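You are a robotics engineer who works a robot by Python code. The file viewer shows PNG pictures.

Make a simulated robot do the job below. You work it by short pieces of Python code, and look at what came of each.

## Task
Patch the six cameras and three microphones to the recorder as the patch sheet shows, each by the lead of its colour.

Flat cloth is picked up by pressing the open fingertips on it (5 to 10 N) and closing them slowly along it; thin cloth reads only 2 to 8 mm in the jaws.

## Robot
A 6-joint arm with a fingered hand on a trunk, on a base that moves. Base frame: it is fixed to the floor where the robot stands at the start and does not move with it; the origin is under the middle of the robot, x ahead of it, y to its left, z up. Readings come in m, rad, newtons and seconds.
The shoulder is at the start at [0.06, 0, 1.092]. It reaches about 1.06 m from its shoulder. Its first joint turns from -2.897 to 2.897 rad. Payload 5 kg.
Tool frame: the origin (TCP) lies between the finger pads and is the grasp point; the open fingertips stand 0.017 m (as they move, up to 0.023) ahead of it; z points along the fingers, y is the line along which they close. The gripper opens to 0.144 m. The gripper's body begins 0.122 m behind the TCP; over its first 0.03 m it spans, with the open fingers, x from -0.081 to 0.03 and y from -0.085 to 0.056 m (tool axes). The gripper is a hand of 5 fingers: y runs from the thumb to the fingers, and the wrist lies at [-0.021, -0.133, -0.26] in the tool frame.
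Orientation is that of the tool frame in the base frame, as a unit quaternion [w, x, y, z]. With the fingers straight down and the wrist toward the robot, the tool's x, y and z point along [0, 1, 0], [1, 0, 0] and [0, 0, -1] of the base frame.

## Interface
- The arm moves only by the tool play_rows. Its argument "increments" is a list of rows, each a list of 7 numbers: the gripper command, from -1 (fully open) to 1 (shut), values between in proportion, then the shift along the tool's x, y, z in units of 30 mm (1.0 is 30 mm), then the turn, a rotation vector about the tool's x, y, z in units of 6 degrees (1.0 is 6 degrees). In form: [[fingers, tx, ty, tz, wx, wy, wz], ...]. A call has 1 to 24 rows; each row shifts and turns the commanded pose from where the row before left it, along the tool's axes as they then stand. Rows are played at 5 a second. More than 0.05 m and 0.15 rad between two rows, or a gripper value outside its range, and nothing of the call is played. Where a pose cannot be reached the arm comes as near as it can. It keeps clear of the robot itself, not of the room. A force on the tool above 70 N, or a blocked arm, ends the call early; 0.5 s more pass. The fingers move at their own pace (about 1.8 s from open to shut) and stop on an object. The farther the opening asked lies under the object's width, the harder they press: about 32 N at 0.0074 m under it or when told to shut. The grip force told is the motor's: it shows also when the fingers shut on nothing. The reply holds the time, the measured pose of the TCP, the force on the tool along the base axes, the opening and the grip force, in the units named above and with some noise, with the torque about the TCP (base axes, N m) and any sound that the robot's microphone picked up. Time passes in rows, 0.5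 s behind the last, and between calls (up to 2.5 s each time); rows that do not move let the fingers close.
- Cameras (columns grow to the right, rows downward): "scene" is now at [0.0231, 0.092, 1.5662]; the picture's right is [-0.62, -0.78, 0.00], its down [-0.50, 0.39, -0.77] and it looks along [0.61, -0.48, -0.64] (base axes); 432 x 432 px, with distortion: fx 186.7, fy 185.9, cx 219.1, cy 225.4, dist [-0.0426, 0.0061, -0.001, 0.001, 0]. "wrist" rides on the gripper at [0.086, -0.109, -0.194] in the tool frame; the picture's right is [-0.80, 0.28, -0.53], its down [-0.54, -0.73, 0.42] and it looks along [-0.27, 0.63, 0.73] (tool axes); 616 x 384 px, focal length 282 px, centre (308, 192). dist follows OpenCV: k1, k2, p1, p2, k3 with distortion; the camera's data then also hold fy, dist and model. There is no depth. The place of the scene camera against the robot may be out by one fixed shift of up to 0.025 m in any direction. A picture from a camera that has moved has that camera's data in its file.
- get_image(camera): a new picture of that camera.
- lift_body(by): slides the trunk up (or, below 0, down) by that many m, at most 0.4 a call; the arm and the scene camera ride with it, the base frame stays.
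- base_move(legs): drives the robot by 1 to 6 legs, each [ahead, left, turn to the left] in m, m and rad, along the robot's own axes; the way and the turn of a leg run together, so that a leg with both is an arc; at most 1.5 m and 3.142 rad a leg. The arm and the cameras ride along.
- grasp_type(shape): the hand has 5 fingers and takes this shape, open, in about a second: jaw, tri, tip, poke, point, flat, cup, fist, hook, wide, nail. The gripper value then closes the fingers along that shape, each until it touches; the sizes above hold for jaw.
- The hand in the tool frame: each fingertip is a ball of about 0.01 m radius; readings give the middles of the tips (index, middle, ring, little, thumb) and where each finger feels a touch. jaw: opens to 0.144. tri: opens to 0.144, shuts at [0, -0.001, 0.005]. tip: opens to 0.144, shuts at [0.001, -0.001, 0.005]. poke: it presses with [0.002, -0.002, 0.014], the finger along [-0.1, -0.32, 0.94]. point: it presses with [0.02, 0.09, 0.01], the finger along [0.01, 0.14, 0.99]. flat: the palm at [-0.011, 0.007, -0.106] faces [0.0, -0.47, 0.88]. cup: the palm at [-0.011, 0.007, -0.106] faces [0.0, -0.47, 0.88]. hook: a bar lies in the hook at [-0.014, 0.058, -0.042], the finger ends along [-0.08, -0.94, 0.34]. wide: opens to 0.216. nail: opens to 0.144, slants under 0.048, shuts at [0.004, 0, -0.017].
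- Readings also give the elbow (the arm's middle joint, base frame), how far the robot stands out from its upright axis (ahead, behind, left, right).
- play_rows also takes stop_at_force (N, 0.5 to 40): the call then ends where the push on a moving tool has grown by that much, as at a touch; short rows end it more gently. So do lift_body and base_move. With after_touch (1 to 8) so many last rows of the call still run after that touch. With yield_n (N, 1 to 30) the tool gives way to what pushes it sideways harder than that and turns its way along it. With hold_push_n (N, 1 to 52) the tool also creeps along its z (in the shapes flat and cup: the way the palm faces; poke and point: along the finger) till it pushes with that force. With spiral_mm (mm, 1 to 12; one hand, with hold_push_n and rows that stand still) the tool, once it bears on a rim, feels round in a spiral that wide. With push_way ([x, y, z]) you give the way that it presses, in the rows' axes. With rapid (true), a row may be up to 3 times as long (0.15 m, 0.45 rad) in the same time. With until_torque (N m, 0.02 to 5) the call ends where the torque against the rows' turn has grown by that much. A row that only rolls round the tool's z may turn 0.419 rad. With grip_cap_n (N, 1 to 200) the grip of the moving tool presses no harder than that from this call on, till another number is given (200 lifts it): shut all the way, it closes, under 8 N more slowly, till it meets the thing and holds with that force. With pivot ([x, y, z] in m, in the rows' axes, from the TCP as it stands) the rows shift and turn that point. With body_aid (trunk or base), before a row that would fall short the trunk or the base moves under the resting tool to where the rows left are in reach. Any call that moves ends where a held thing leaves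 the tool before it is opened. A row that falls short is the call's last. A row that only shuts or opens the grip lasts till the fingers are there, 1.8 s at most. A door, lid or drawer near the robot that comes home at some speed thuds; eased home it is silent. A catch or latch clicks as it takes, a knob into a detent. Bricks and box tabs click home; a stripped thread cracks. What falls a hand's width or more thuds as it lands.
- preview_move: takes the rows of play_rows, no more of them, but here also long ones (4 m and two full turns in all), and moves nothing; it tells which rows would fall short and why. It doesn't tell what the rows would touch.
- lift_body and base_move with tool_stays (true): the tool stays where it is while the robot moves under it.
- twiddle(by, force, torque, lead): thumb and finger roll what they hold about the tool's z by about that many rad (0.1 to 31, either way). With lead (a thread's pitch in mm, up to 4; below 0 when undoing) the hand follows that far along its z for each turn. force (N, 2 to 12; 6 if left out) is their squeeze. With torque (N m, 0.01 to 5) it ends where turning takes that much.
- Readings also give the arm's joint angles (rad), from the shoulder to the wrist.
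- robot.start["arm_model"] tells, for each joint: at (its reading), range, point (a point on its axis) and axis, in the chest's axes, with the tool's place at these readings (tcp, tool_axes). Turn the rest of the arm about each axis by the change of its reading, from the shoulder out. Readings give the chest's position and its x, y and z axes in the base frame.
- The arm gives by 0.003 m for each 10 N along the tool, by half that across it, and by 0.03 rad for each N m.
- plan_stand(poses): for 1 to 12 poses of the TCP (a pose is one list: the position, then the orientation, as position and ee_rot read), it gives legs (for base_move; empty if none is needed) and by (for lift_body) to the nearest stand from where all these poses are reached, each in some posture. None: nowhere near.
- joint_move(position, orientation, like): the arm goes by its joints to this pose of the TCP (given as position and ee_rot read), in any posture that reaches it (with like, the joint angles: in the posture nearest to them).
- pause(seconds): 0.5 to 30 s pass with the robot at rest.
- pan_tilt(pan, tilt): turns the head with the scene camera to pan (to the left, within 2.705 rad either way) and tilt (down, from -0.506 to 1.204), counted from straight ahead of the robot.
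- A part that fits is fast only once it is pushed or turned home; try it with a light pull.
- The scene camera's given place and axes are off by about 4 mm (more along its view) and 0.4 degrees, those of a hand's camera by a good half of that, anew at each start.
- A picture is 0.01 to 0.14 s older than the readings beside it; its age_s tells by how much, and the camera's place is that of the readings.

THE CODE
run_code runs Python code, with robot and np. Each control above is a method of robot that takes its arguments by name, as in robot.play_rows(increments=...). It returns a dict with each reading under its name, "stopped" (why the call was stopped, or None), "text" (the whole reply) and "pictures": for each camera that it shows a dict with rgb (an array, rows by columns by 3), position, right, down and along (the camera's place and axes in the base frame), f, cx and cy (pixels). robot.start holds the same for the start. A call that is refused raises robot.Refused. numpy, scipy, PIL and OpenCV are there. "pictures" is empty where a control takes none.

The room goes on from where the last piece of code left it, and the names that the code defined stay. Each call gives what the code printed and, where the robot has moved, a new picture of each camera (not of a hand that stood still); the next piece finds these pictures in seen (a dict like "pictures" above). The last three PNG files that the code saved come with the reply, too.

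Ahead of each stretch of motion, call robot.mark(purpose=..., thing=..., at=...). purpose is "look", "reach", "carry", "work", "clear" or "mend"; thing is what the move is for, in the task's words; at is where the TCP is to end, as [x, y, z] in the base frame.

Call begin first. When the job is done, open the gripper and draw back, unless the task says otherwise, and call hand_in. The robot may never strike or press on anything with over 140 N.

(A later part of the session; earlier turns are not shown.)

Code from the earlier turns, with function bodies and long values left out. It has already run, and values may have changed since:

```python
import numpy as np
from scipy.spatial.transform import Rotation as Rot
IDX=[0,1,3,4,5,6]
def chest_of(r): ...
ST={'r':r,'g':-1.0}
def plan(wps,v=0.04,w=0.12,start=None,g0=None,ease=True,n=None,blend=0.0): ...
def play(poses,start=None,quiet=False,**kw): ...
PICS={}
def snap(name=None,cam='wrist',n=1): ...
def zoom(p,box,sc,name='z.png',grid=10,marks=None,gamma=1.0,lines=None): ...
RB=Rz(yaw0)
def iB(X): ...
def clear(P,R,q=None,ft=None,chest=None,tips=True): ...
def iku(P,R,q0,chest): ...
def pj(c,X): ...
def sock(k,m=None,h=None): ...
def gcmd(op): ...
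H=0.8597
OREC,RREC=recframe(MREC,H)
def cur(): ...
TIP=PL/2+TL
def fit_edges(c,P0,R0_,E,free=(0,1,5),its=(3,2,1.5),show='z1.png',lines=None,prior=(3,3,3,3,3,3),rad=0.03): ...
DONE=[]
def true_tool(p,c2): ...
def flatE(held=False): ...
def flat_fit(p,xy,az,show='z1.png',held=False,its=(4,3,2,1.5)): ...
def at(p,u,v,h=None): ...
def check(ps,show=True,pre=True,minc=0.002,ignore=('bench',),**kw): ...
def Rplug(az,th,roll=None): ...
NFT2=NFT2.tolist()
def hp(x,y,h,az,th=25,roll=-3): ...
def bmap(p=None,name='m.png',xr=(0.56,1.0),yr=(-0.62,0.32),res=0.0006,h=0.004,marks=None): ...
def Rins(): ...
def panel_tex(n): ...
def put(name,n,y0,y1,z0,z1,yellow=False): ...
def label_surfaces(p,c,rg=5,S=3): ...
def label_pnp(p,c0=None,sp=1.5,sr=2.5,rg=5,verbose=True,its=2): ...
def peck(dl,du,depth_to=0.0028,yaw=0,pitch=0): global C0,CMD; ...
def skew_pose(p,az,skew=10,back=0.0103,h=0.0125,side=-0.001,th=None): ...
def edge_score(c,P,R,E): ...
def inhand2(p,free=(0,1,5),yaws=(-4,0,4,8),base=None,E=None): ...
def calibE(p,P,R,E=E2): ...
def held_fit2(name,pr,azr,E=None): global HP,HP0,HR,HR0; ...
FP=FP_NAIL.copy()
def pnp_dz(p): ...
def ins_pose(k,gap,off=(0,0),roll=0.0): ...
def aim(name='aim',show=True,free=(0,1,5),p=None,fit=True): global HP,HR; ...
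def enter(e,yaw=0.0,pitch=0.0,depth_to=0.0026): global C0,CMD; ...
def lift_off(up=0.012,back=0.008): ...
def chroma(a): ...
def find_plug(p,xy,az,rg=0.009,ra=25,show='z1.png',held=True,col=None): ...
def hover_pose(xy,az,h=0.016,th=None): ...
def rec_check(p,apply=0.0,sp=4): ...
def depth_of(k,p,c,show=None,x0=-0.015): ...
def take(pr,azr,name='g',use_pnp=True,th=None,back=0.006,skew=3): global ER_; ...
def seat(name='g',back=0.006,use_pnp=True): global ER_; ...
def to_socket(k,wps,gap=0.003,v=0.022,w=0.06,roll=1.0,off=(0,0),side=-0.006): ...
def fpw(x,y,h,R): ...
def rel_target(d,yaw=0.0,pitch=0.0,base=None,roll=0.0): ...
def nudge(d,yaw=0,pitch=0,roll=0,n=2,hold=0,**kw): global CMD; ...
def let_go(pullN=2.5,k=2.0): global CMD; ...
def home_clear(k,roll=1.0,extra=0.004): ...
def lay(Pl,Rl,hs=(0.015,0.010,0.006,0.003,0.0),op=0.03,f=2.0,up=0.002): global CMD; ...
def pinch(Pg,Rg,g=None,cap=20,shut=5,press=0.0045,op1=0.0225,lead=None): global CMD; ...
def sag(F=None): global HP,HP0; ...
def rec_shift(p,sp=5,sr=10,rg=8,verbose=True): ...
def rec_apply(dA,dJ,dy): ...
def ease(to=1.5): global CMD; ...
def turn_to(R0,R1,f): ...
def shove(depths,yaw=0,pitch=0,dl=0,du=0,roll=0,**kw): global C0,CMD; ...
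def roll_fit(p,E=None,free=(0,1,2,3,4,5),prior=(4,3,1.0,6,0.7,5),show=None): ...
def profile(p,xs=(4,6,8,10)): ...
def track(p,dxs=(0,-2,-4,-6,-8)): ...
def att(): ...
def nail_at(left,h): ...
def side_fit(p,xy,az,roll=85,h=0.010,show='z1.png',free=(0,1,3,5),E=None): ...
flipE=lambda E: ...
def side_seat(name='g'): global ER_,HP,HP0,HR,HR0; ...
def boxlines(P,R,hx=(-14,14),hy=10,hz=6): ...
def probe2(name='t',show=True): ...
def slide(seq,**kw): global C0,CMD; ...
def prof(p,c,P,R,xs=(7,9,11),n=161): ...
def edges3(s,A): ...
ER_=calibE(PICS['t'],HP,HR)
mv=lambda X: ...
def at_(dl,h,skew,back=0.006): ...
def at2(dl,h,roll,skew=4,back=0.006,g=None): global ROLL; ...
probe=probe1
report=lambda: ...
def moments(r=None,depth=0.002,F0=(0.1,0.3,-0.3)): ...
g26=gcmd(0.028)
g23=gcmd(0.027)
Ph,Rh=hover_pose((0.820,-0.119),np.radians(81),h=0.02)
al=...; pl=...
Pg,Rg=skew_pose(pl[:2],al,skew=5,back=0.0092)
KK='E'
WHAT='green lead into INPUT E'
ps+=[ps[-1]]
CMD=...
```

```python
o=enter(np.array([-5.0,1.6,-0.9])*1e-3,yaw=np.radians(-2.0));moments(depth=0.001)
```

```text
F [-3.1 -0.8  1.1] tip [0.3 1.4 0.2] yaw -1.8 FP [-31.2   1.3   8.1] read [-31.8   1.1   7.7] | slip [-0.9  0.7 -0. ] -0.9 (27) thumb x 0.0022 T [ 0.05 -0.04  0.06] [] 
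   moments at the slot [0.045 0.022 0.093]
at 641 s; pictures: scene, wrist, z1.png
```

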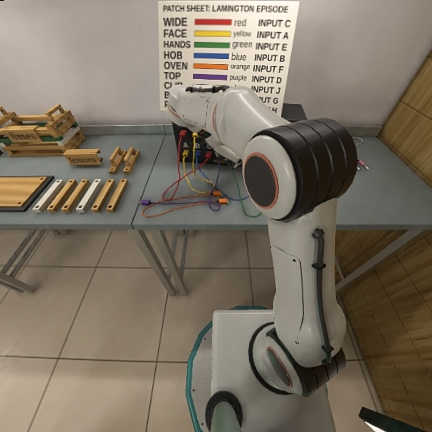

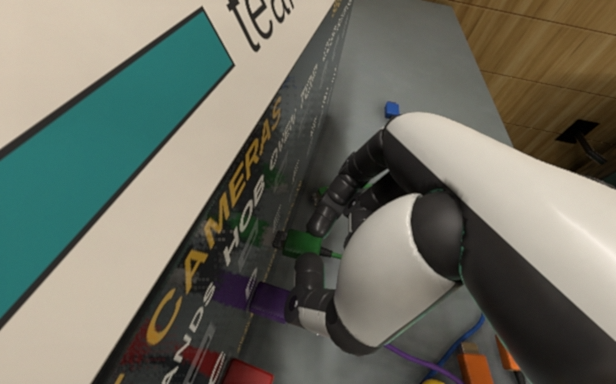

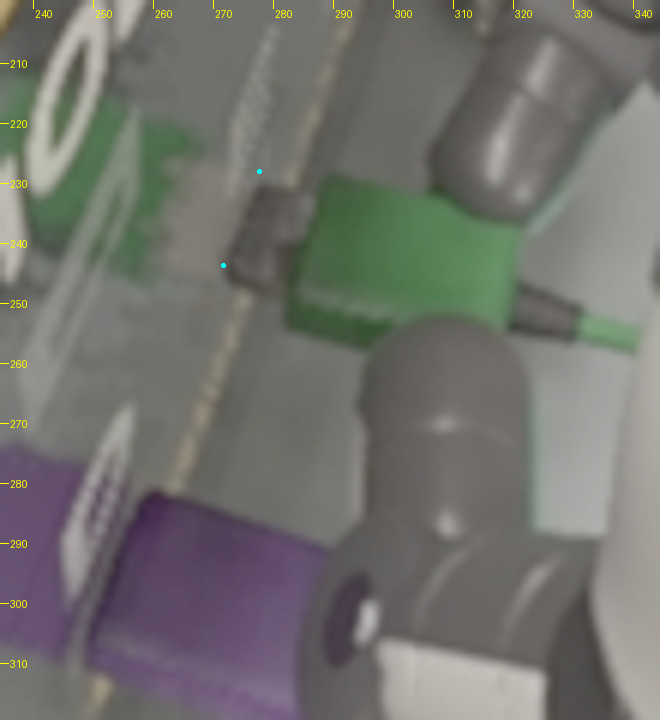

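```python
o=slide([(1.2,-0.6,0.1,0,0.5,0.4),(0.6,-1.5,0.2,0,1.0,0.8),(1.4,-2.0,0.2,0,1.2,0.8),(2.6,-2.0,0.2,0,1.2,0.8),(3.4,-2.0,0.2,0,1.2,0.8),(3.4,-2.0,0.2,0,1.2,0.8),(3.4,-2.0,0.2,0,1.2,0.8)]);moments(depth=0.001)
```

```text
F [-3.2 -0.2  0.8] tip [ 1.9 -0.9  0.1] yaw -1.3 FP [-29.6  -1.3   8.5] read [-29.4  -1.9   7.9] | slip [-0.8  0.8 -0. ] -0.0 (26) thumb x 0.003 T [-0.02 -0.05 -0.04] [] 
   grip 19.8 0.0146 [0.005, 0.0166, -0.0165] [0.003, -0.0184, -0.0186]
   moments at the slot [-0.026  0.002 -0.034]
at 643 s; pictures: scene, wrist, z1.png
```

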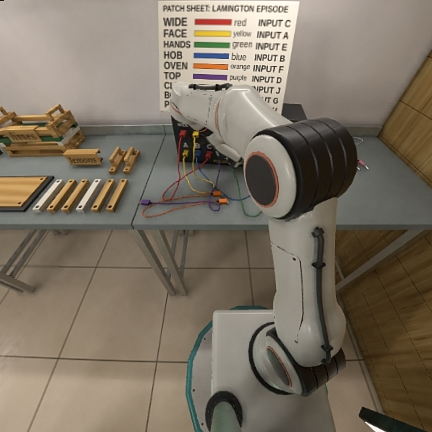

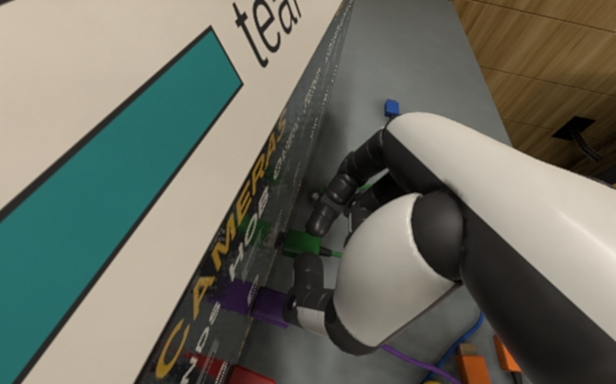

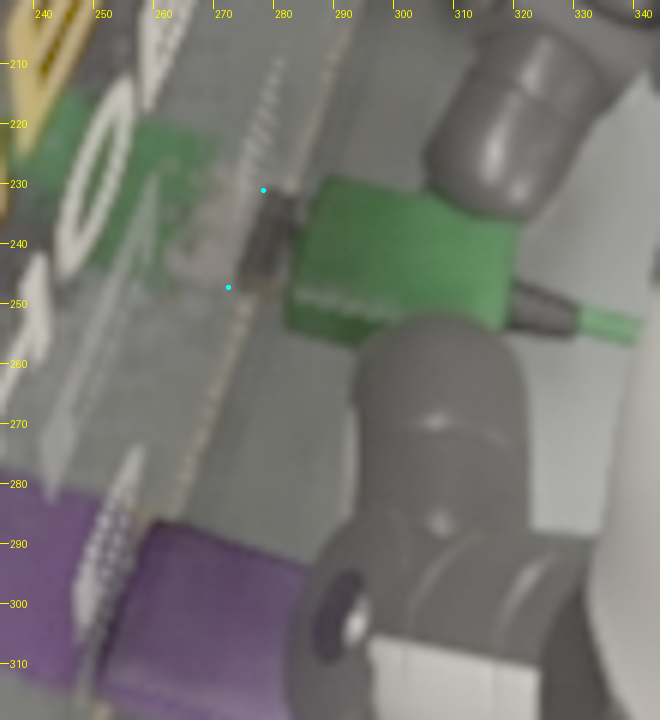

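```python
o=slide([(5,0,-0.1,-0.6,0,-0.3),(6.5,-0.1,-0.2,-1.2,0,-0.9),(8,-0.3,-0.4,-1.8,0,-0.3),(9.3,-0.4,-0.6,-2.2,0,-1.1),(10.5,-0.5,-0.7,-2.5,0,-0.7),(10.5,-0.5,-0.7,-2.5,0,-0.7),(10.5,-0.5,-0.7,-2.5,0,-0.7)],grip_cap_n=24);moments(depth=0.002);Pn,Rn=att()
```

```text
F [-13.1  -3.7   2.1] tip [3.3 0.3 1.5] yaw 0.7 FP [-26.6  -0.4   9.8] read [-26.2  -0.6   9.3] | slip [-2.4  0.7 -0. ] 4.2 (24) thumb x 0.0012 T [ 0.04 -0.14 -0.01] [] 
   grip 23.9 0.0141 [0.0051, 0.0185, -0.0155] [0.0012, -0.0166, -0.0174]
   moments at the slot [0.014 0.008 0.075]
  fit [-1.8  1.7 -0.3] [-1.9  0.   4.8] {0: -0.24, 1: -0.35, 2: 0.67, 3: 0.24, 4: -0.02, 6: -0.02, 7: 0.17, 8: -0.45} 24.2
   plug vs slot [-2.6  1.   0.6] hand [-0.7  0.9 -4.2]
at 644 s; pictures: scene, wrist, z1.png
```

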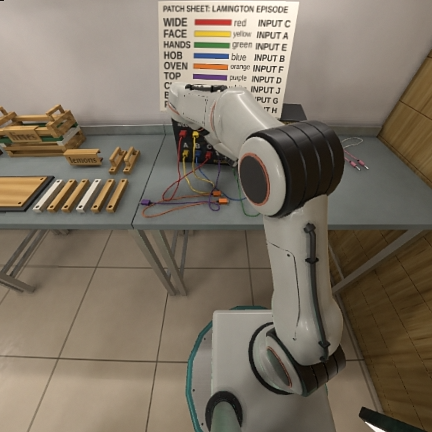

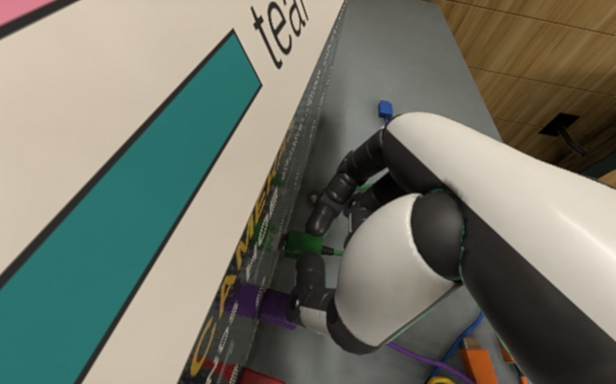

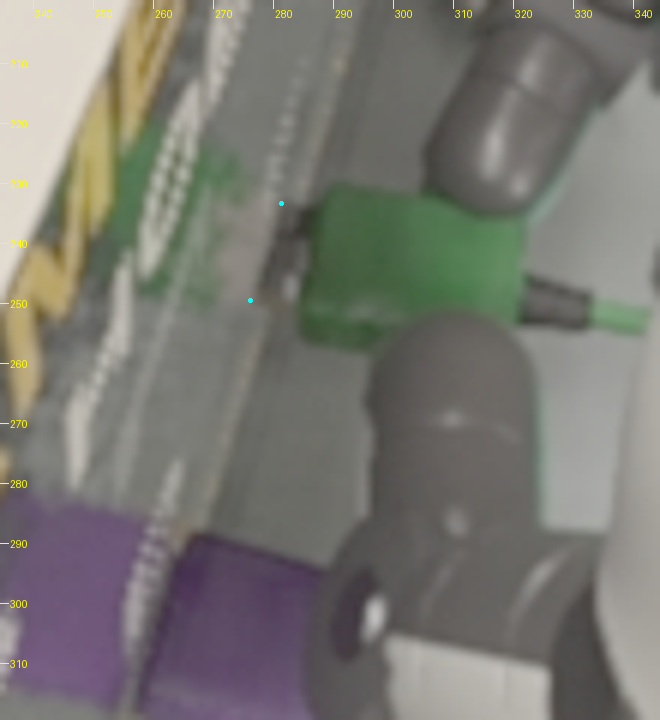

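```python
o=slide([(9,-0.5,-0.3,-1.2,-0.3,0),(8,-1.0,-0.6,-2.5,-0.6,-0.4),(8.5,-1.5,-0.8,-3.5,-0.8,0.4),(9.5,-1.6,-0.9,-3.5,-0.8,-0.4),(10.5,-1.6,-0.9,-3.5,-0.8,0),(10.5,-1.6,-0.9,-3.5,-0.8,0),(10.5,-1.6,-0.9,-3.5,-0.8,0)],grip_cap_n=25);moments(depth=0.002);Pn,Rn=att()
```

```text
F [-16.4  -1.6   2.8] tip [4.2 0.2 0.4] yaw -0.8 FP [-26.4   0.6   8.4] read [-26.3  -0.3   8.2] | slip [-1.8  0.7 -0. ] 6.2 (27) thumb x 0.0021 T [ 0.01 -0.21  0.09] [] 
   grip 25.3 0.014 [0.006, 0.0185, -0.0162] [0.0021, -0.0171, -0.0178]
   moments at the slot [-0.014  0.008  0.11 ]
  fit [-1.4  1.8 -0. ] [-2.1  0.3  6.7] {0: -0.2, 1: -0.16, 2: 0.48, 3: 0.19, 4: -0.02, 6: -0.04, 7: 0.24, 8: -0.17} 27.5
   plug vs slot [-2.3  0.9 -1.1] hand [-0.2  0.4 -7.8]
at 646 s; pictures: scene, wrist, z1.png
```

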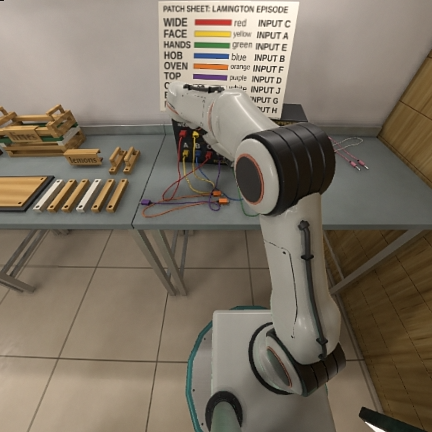

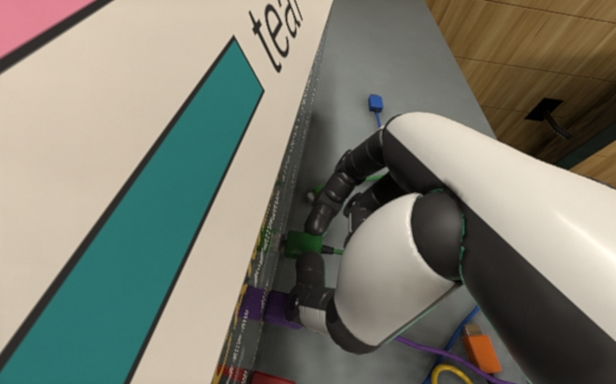

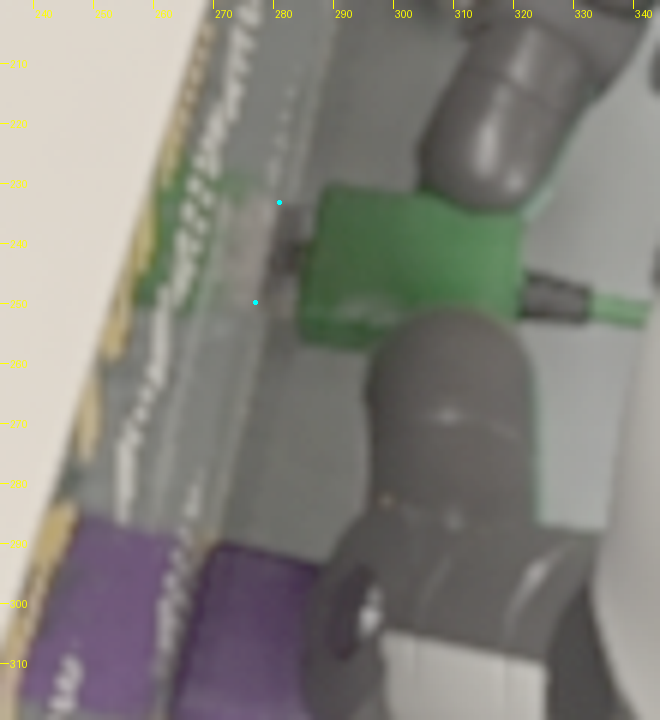

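```python
o=slide([(10,-0.5,0,0.3,0,-0.5),(10,-1.1,0,0.6,0,0.4),(10.2,-1.2,-0.2,0.6,0,-0.6),(10.4,-0.9,-0.2,0.6,0,0.3),(10.5,-0.9,-0.1,0.6,0,-0.2),(10.5,-0.9,-0.1,0.6,0,-0.2),(10.5,-0.9,-0.1,0.6,0,-0.2)]);moments(depth=0.002)
```

```text
F [-15.1   1.5   3.2] tip [3.7 0.4 1. ] yaw 0.2 FP [-26.1   0.2   8.8] read [-26.4  -0.7   7.7] | slip [-2.6  0.7 -0. ] 6.6 (23) thumb x 0.0021 T [-0.01 -0.22  0.13] [] 
   grip 25.0 0.0146 [0.006, 0.0185, -0.0162] [0.0021, -0.0171, -0.0178]
   moments at the slot [-0.003 -0.016  0.079]
at 647 s; pictures: scene, wrist, z1.png
```

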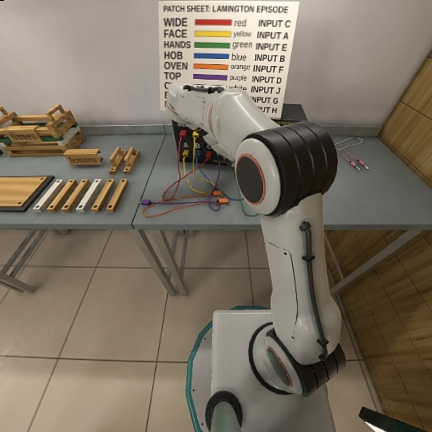

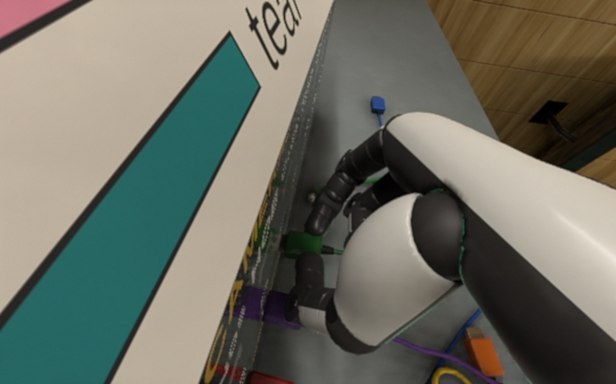

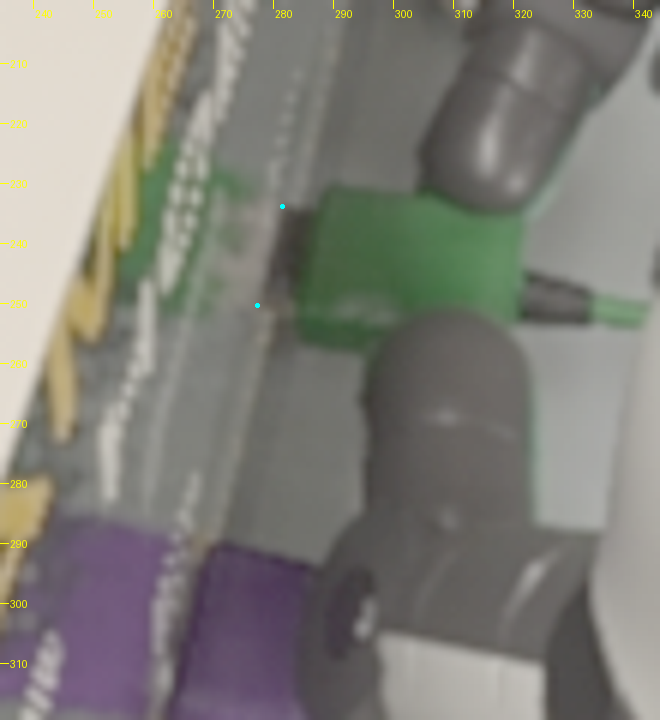

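```python
o=slide([(10.6,0.1,0.2,0.3,0,-0.6),(10.7,0.2,0.4,0.6,0,-1.2),(10.8,0.3,0.6,0.9,0,-1.8),(10.9,0.3,0.6,0.9,0,-2.2),(11,0.3,0.6,0.9,0,-1.5),(11,0.3,0.6,0.9,0,-1.5),(11,0.3,0.6,0.9,0,-1.5)]);moments(depth=0.002)
```

```text
F [-13.3   3.    2.8] tip [4.7 0.4 1.9] yaw 0.8 FP [-25.9  -0.    9.8] read [-25.7  -0.    8.7] | slip [-1.8  0.9 -0. ] 6.1 (22) thumb x 0.0025 T [ 0.09 -0.17  0.18] [] 
   grip 24.7 0.0146 [0.0056, 0.017, -0.0162] [0.0025, -0.017, -0.0184]
   moments at the slot [0.107 0.01  0.109]
at 649 s; pictures: scene, wrist, z1.png
```

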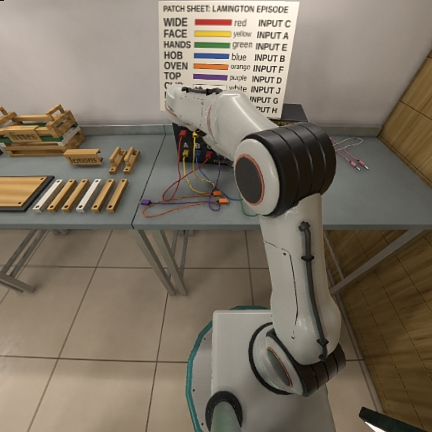

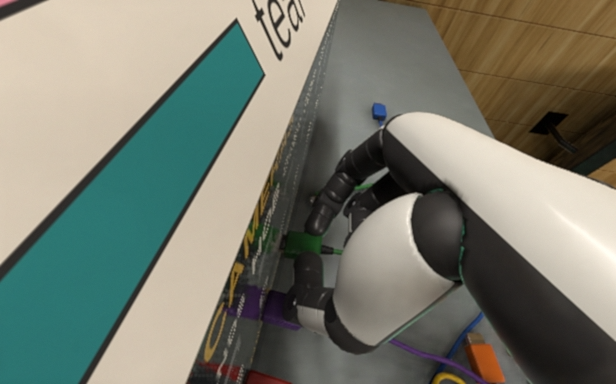

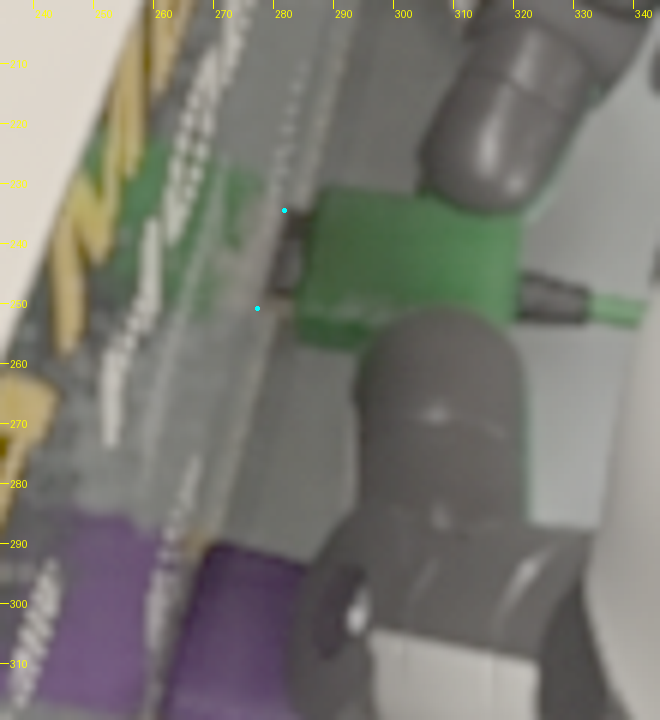

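```python
o=slide([(11.4,0.6,-0.3,0.6,0,0.5),(11.9,1.2,-0.7,1.2,0,1.1),(12.4,1.5,-1.1,1.6,0,1.6),(12.8,1.3,-1.4,1.6,0,0.7),(13,1.1,-1.6,1.6,0,0.1),(13,1.5,-1.4,1.6,0,0.9),(13,1.5,-1.2,1.6,0,1.4),(13,1.3,-1.2,1.6,0,0.8),(13,1.3,-1.2,1.6,0,0.8),(13,1.3,-1.2,1.6,0,0.8)]);moments(depth=0.002)
```

```text
F [-11.6  -2.7   4.7] tip [5.  0.3 1. ] yaw 1.4 FP [-23.3  -0.2   8.9] read [-22.   -0.5   8.5] | slip [-4.1  0.2 -0. ] 5.5 (24) thumb x 0.0018 T [ 0.07 -0.15 -0.01] [] 
   grip 24.4 0.0145 [0.0051, 0.0176, -0.0157] [0.0018, -0.0167, -0.0185]
   moments at the slot [0.038 0.056 0.042]
at 651 s; pictures: scene, wrist, z1.png
```

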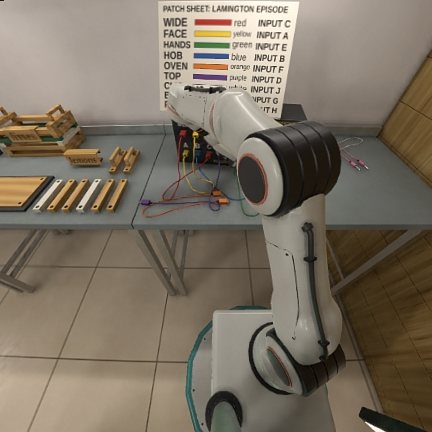

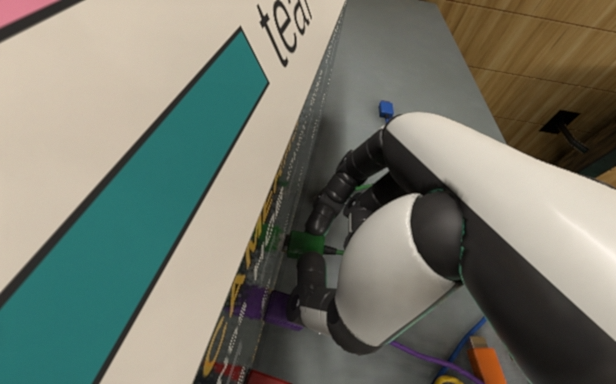

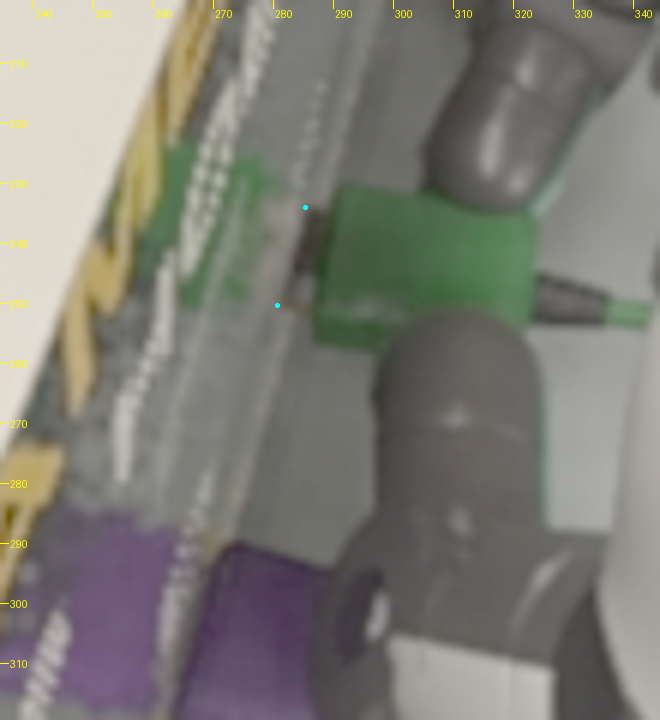

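```python
def fp_pose(x,y,z,yaw=0,roll=3,th=25,k=None):
    """hand pose with FP at (x,y,z) mm from the socket's mouth"""
    R=RREC@RB.T@Rplug(np.radians(yaw),np.radians(th),np.radians(roll));return sock(k or KK)+RREC@np.array([x,y,z])*1e-3-R@FP,R
def fp_of(P,R,k=None):
    E=Rot.from_matrix(RREC.T@R@np.diag([1,-1,-1.])).as_euler('ZXY',degrees=True)
    return np.round(RREC.T@(P+R@FP-sock(k or KK))*1000,1),np.round([E[0],E[1],-E[2]],1)
print('cmd',fp_of(*CMD),'read',fp_of(*cur()))
(x,y,z),(yw,rl,th)=fp_of(*CMD);go=gcmd(0.027)
ps=[(*fp_pose(x-2.5,y-0.3,z+0.7,yw,rl,th),1),(*fp_pose(x-4.8,y-0.5,z+1.2,yw,rl,th),1),(*fp_pose(x-5,y-0.5,z+1.2,yw,rl,th),go),(*fp_pose(x-5,y-0.5,z+1.2,yw,rl,th),go)]
robot.mark(purpose='work',thing=WHAT+': step behind the plug to press it home',at=fp_pose(-44,0,5.5,0,7)[0].tolist())
r=play(ps,start=CMD,grip_cap_n=5);CMD=ps[-1][:2];print(fp_of(*cur()));o=probe()
```

```text
cmd (array([-18.8,  -1.2,   6.8]), array([-5.4,  1.5, 24.7])) read (array([-22. ,  -0.8,   9.2]), array([-5.4,  1.8, 24.9]))
t:652.9 | position:[0.8567, -0.336, 0.9074] | ft_force:[-2.2, -1.3, 4.2] | ft_torque:[0.16, -0.11, 0.09] | opening:0.0278 | finger_force:0.0 | joint angles:[-0.449, 0.452, 0.0, 1.325, -1.297, 1.824, 1.92] | stopped:  | ['touch: [-, -, -, -, [-0.0009, -0.039, -0.0111]]']
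(array([-24.5,  -1.8,   9.1]), array([-5.2,  1.9, 24.7]))
F [-1.5 -2.1  4.2] tip [4.7 0.4 1.8] yaw 2.7 FP [-24.4  -1.8   9.8] read [-24.5  -1.7   9.5] | slip [-3.2  1.4 -0. ] 6.5 (25) thumb x 0.0035 T [ 0.19 -0.03  0.09] []
at 653 s; pictures: scene, wrist, z1.png
```

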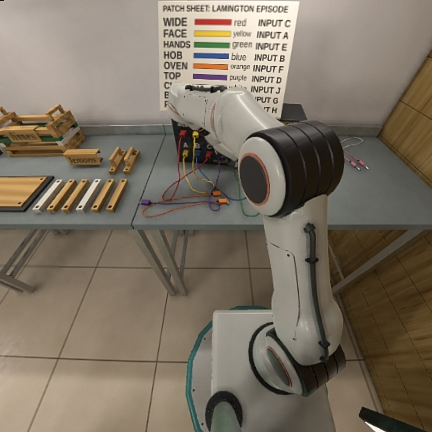

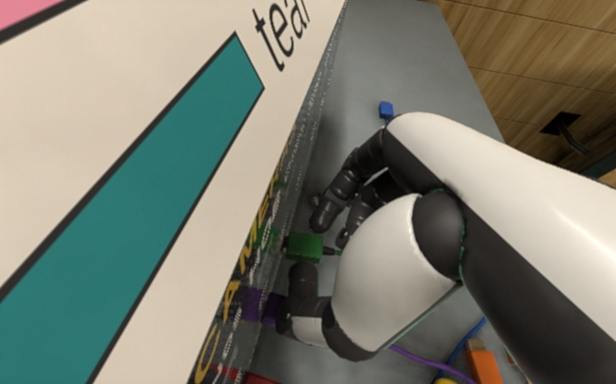

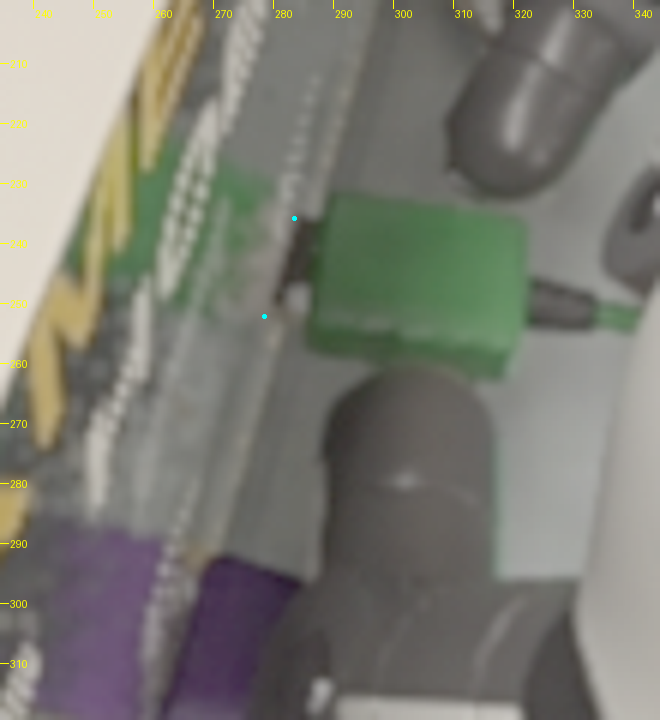

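```python
ps=[(*fp_pose(-27,-1.2,10.5,-4,4,25),go),(*fp_pose(-34,-0.8,10.5,-2,6,25),go),(*fp_pose(-42,-0.3,8.5,0,7,25),go),(*fp_pose(-47,0,6,0,7,25),gcmd(0.018)),(*fp_pose(-48,0,4.5,0,7,25),gcmd(0.008)),(*fp_pose(-48,0,4.5,0,7,25),gcmd(0.002)),(*fp_pose(-47,0,4.5,0,7,25),gcmd(0.002)),(*fp_pose(-45,0,4.5,0,7,25),gcmd(0.002)),(*fp_pose(-45,0,4.5,0,7,25),gcmd(0.002))]
r=play(ps,start=CMD,grip_cap_n=5);CMD=ps[-1][:2];print(fp_of(*cur()),r['fingertips'][0],r['fingertips'][4])
def look(name='t'):
    r=ST['r'];p=snap(name,n=6);c=label_pnp(p,verbose=False);Pt,Rt=true_tool(p,c);best=[]
    for d in (3,5,7,9):
        Pn,Rn,info=fit_edges(c,sock(KK)+RREC[:,0]*(d*1e-3-TIP),RREC,ER_[:5],free=(0,1,5),show=None,its=(2,1.5),prior=(3,)*6);best.append((edge_score(c,Pn,Rn,ER_[:5]),Pn,Rn))
    sc,Pn,Rn=max(best,key=lambda b:b[0])
    print('F',np.round(RREC.T@np.array(r.get('mean force',r['ft_force'])),1),'tip',np.round(RREC.T@(Pn+Rn[:,0]*TIP-sock(KK))*1000,1),'yaw',round(np.degrees(Rot.from_matrix(RREC.T@Rn).as_rotvec()[2]),1),round(sc),'FP',fp_of(Pt,Rt)[0],'read',fp_of(*cur())[0],r.get('touch'),r['opening'],r['finger_force'],[l for l in r['text'].split('\n') if 'heard' in l])
    X=sock(KK);uv=pj(c,X)[0].astype(int)
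    zoom(c,(uv[0]-35,uv[1]-35,uv[0]+75,uv[1]+85),6,'z1.png',gamma=0.45,marks=[pj(c,X+RREC@np.array([0,a,0]))[0] for a in(-.0074,.0074)],lines=[pj(c,Pn+np.array([e_[0],e_[1]])*1e-3@Rn.T) for e_ in ER_[:5]])
look()
```

```text
t:655.8 | position:[0.8383, -0.3242, 0.8998] | ft_force:[-3.3, 1.6, 0.1] | ft_torque:[-0.02, -0.01, -0.03] | opening:0.0009 | finger_force:5.1 | joint angles:[-0.443, 0.318, 0.0, 1.508, -1.162, 1.621, 1.991] | stopped:  | ['touch: [[0.0072, 0.0041, -0.0153], -, -, -, [0.0062, -0.001, -0.0149]]']
(array([-46.1,  -0.1,   2.9]), array([ 0.1,  6.8, 25.2])) [0.0053, 0.0116, -0.0154] [0.0031, -0.0098, -0.0178]
F [-3.7  0.1  0.1] tip [4.8 0.3 0. ] yaw 1.2 18 FP [-46.7   0.5   3.7] read [-46.2  -0.1   3. ] [[0.0072, 0.0041, -0.0153], None, None, None, [0.0062, -0.001, -0.0149]] 0.0009 5.1 []
at 656 s; pictures: scene, wrist, z1.png
```

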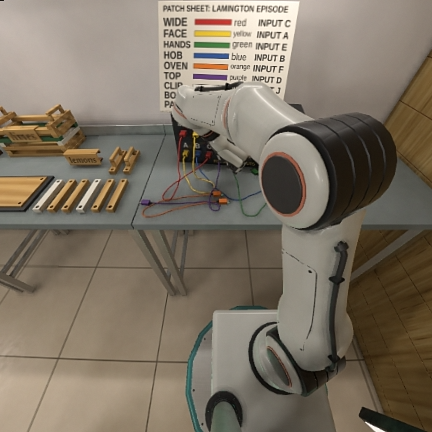

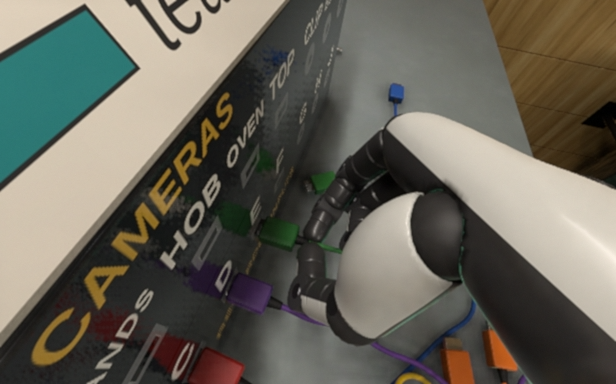

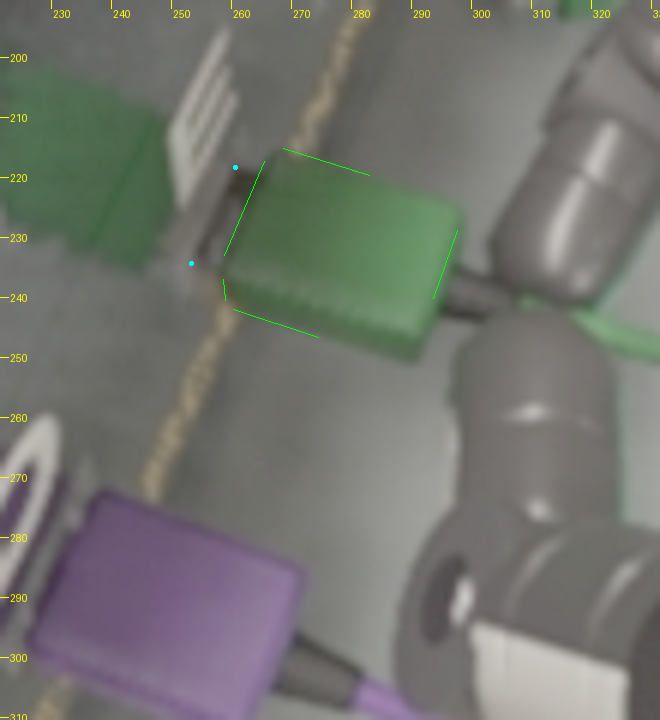

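```python
ps=[(*fp_pose(x_,0,z_,0,7,25),1) for x_,z_ in ((-44,4.4),(-42.5,4.2),(-41,4.0),(-39.5,3.8),(-39.5,3.8),(-39.5,3.8))]
robot.mark(purpose='work',thing=WHAT+': press home',at=ps[-1][0].tolist())
r=play(ps,start=CMD,grip_cap_n=18,quiet=True);CMD=ps[-1][:2];look();moments(depth=0.003)
```

```text
F [-10.3  -0.1   0.4] tip [7.2 0.4 0. ] yaw 1.6 19 FP [-43.5   0.5   3.4] read [-43.8   0.9   2.6] [[0.0063, 0.0035, -0.0156], None, None, None, [0.0069, -0.0017, -0.0158]] 0.0015 17.5 []
   moments at the slot [-0.004  0.031 -0.023]
at 657 s; pictures: scene, wrist, z1.png
```

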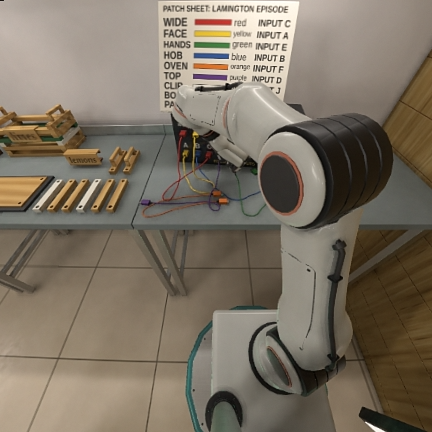

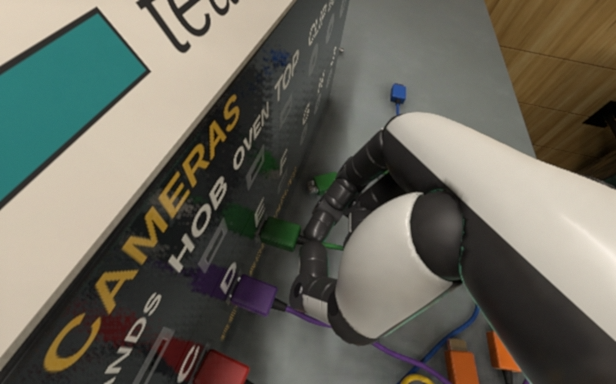

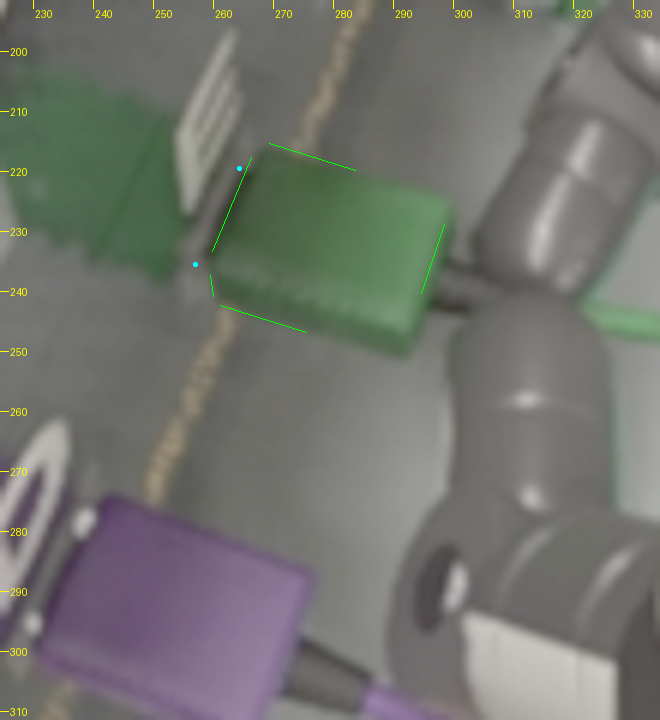

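```python
ps=[(*fp_pose(x_,0,z_,0,7,25),1) for x_,z_ in ((-38.2,3.7),(-37,3.6),(-37,3.6),(-37,3.6))]
r=play(ps,start=CMD,quiet=True);CMD=ps[-1][:2];look()
```

```text
F [-12.5   0.    0.4] tip [8.8 0.5 0. ] yaw 0.9 22 FP [-41.2   0.9   3.1] read [-40.6   0.4   1.9] [[0.0056, 0.0039, -0.016], None, None, None, [0.0062, -0.0016, -0.0163]] 0.0015 18.1 ['heard: snap']
at 658 s; pictures: scene, wrist, z1.png
```

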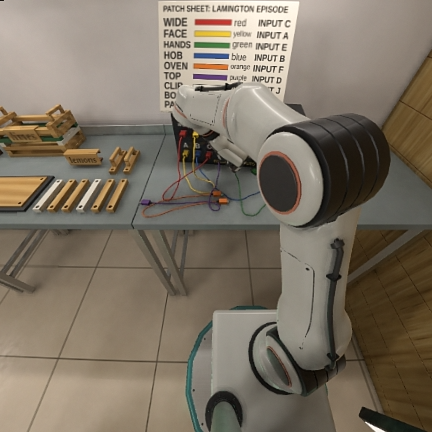

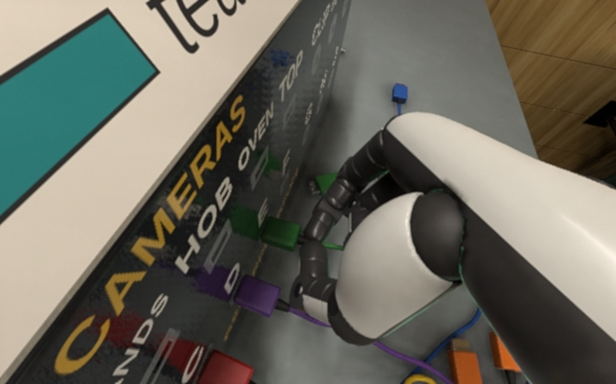

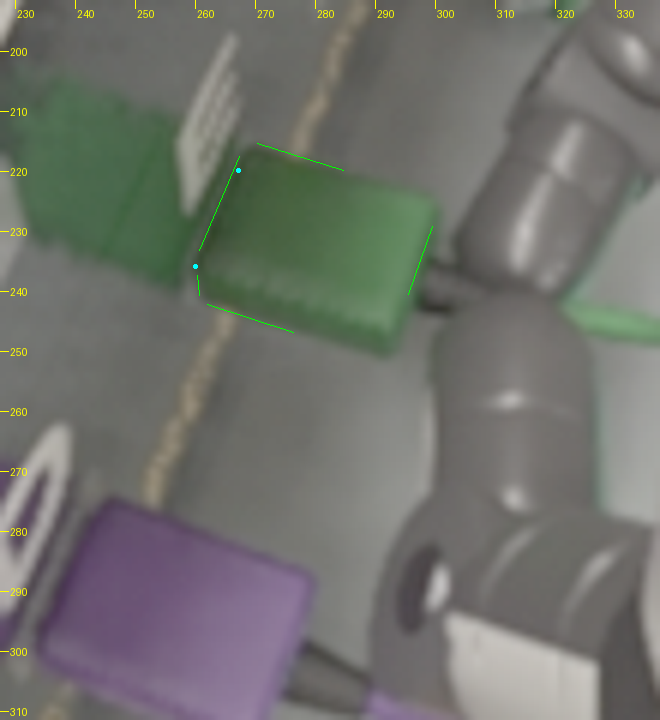

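```python
DONE.append('E')
ps=[(*fp_pose(x_,0,z_,0,7,25),1) for x_,z_ in ((-40.5,3.8),(-43.8,4.2),(-43.8,4.2),(-43.8,4.2))]
robot.mark(purpose='work',thing=WHAT+': light pull',at=ps[-1][0].tolist())
r=play(ps,start=CMD,quiet=True);CMD=ps[-1][:2];look()
p=PICS['t'];c=label_pnp(p,verbose=False)
for k in ('E','D','C'):
    Pn,Rn,info=fit_edges(c,sock(k)+RREC[:,0]*(0.008-TIP),RREC,flatE(False),free=(0,1,5),show=None,its=(3,2,1.5),prior=(3,)*6)
    print(k,np.round(RREC.T@(Pn+Rn[:,0]*TIP-sock(k))*1000,1),round(np.degrees(Rot.from_matrix(RREC.T@Rn).as_rotvec()[2]),1),info)
```

```text
F [1.6 0.5 0.1] tip [8.7 0.1 0. ] yaw -0.1 20 FP [-43.6   0.2   3.8] read [-43.8   1.2   3.3] [[0.0081, 0.0031, -0.0145], None, None, None, [0.0079, -0.0021, -0.0154]] 0.0 7.5 []
E [8.5 0.9 0. ] 1.9 {0: 0.07, 1: -0.13, 2: 0.46, 3: -0.01, 4: 0.94}
D [8.2 0.2 0. ] -0.7 {0: -0.46, 1: -0.02, 2: -0.37, 3: 0.28, 4: -0.07, 5: -1.22}
C [ 8.2 -0.7  0. ] -4.0 {0: 0.01, 1: -0.19, 2: 0.12, 3: -0.3, 4: -0.53, 5: 0.28}
at 660 s; pictures: scene, wrist, z1.png
```

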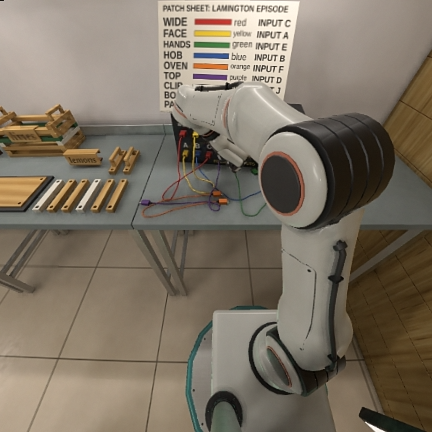

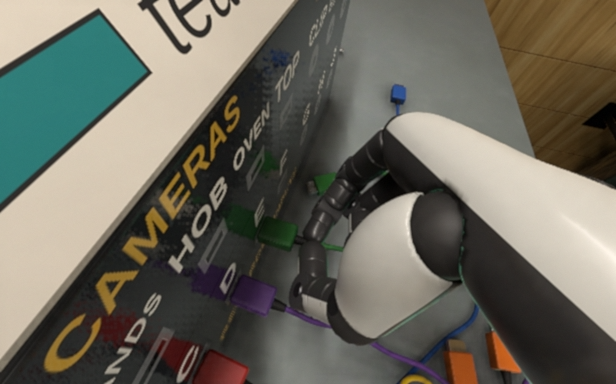

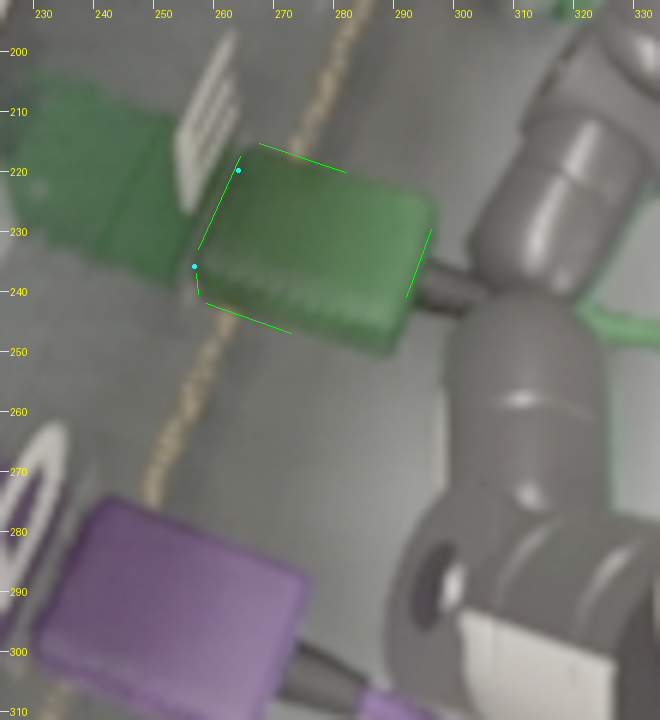

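```python
print(np.round(at(p,323,182),3),np.round(at(p,311,188,0.008),3),np.round(at(p,398,93),3))
bmap(p,xr=(0.62,1.0),yr=(-0.5,0.1),res=0.0005)
```

```text
[ 0.893 -0.153  0.872] [ 0.905 -0.144  0.868] [ 0.812 -0.329  0.872]
at 660 s; pictures: m.png
```

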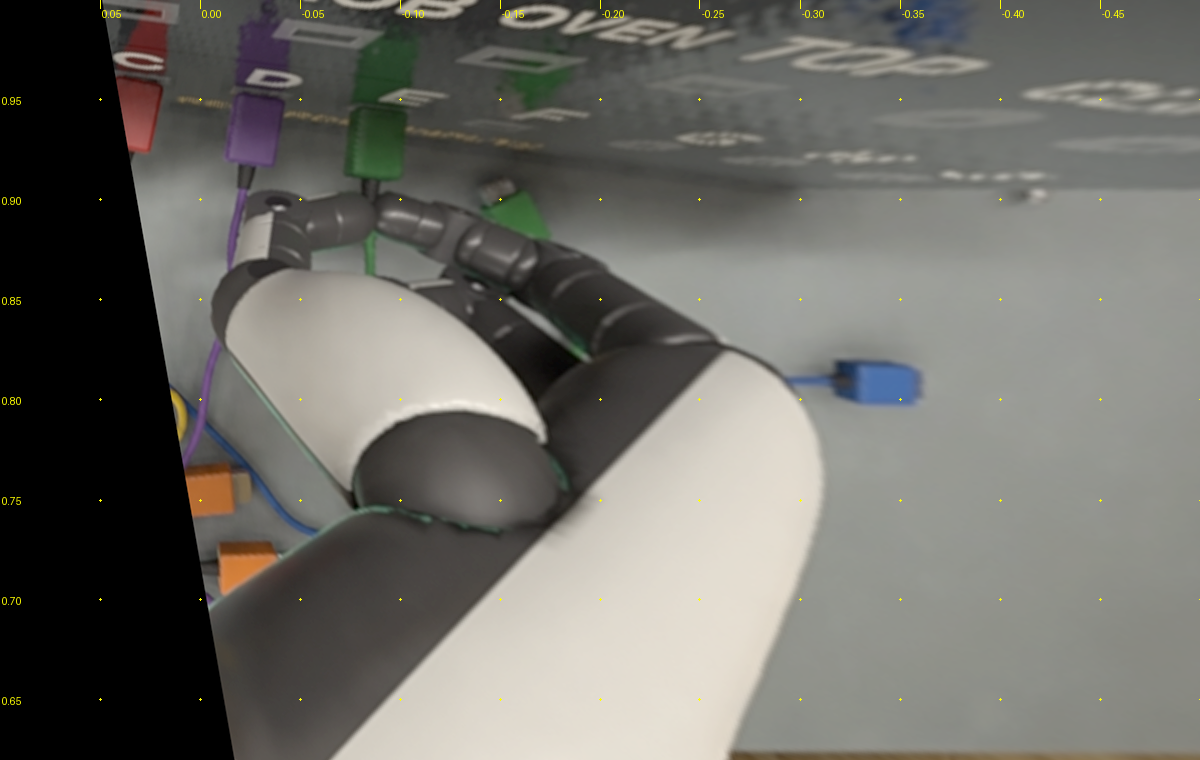

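```python
pl,al=flat_fit(p,(0.8865,-0.155),np.radians(28),show='z1.png',its=(3,2,1.5))
ROLL=np.radians(3)
for th in (25,30):
  for sk in (0,-6,-12,-18):
    P,R=skew_pose(pl[:2],al,skew=sk,back=0.009,th=th);q,e=iku(P,R,np.array(ST['r']['joint angles']),chest_of(ST['r']))
    print(th,sk,np.round(q[IDX],2),{k:round(v,3) for k,v in clear(P,R,q,ft=NFT2).items() if v<0.04})
```

```text
plug [ 0.8884 -0.1555  0.8657] 29.3 {0: -0.05, 1: -0.03, 2: 0.92, 3: -0.03, 4: -0.25, 5: 1.24}
25 0 [-0.15  0.04  1.99 -0.93  0.75  1.67] {'bench': 0.001, 'rec': 0.007}
25 -6 [-0.18  0.06  1.97 -1.01  0.86  1.78] {'bench': 0.001, 'rec': 0.013}
25 -12 [-0.22  0.09  1.93 -1.06  0.97  1.86] {'bench': 0.001, 'rec': 0.019}
25 -18 [-0.25  0.12  1.89 -1.1   1.08  1.93] {'bench': 0.001, 'rec': 0.025}
30 0 [-0.13  0.01  2.06 -0.97  0.63  1.81] {'bench': 0.001, 'rec': 0.01}
30 -6 [-0.18  0.03  2.04 -1.06  0.75  1.93] {'bench': 0.001, 'rec': 0.015}
30 -12 [-0.21  0.05  2.01 -1.12  0.87  2.02] {'bench': 0.001, 'rec': 0.021}
30 -18 [-0.25  0.09  1.97 -1.16  0.99  2.09] {'bench': 0.001, 'rec': 0.026}
at 660 s; pictures: z1.png
```

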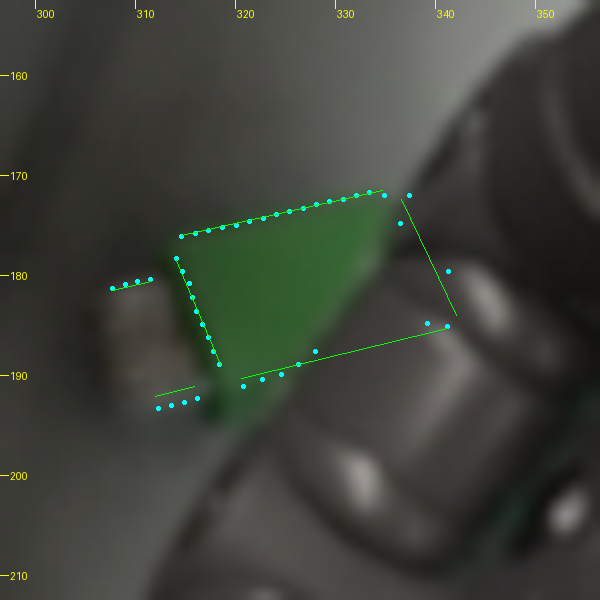

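```python
TH=np.radians(30);g14=gcmd(0.014)
Ph,Rh=skew_pose(pl[:2],al,skew=-4,back=0.009);Ph=Ph+[0,0,0.017]
ps=[(*fp_pose(-43.5,0,4.2,0,7,25),g14),(*fp_pose(-44.5,0,8,0,7,25),g14),(*fp_pose(-47,-2,17,1,6.5,25.5),gcmd(0.018))]
ps+=plan([(*fp_pose(-55,-35,22,10,5,27),g23),(Ph+[0,0,0.022]+RB@np.array([-0.006,0.008,0]),turn_to(ps[-1][1],Rh,0.85),g23),(Ph,Rh,g23)],v=0.018,w=0.1,start=ps[-1][:2],g0=ps[-1][2],blend=1.0)
if check(ps,minc=0.008):
    robot.mark(purpose='reach',thing='green lead: second plug',at=Ph.tolist())
    r=play(ps,start=CMD,grip_cap_n=20);CMD=ps[-1][:2]
    p=snap('h',n=6);pl,al=find_plug(p,pl[:2],al,rg=0.008,ra=20);print(np.round(iB(cur()[0]+cur()[1]@FP)-[0,0,H],4))
```

```text
12 rows; ikerr 0.0 max dq 0.14 end q [-0.16  0.    2.02 -1.    0.74  1.84] {'bench': (0.019, 11), 'rec': (0.013, 11), 'sheet': (0.046, 0)}
t:662.9 | position:[0.7993, -0.4121, 0.8715] | ft_force:[0.3, 0.1, 0.0] | ft_torque:[0.01, -0.02, -0.01] | opening:0.0253 | finger_force:0.2 | joint angles:[-0.155, -0.002, 0.0, 2.023, -0.991, 0.738, 1.826] | stopped:  | []
coarse 0.75 [ 0.8864 -0.1575] 29
plug [ 0.8874 -0.1571  0.8657] 29.3 {0: 0.01, 1: 0.51, 2: -0.26, 3: -0.58, 4: -0.47, 5: 0.07}
[ 0.8792 -0.1621  0.0286]
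at 663 s; pictures: scene, wrist, z1.png
```

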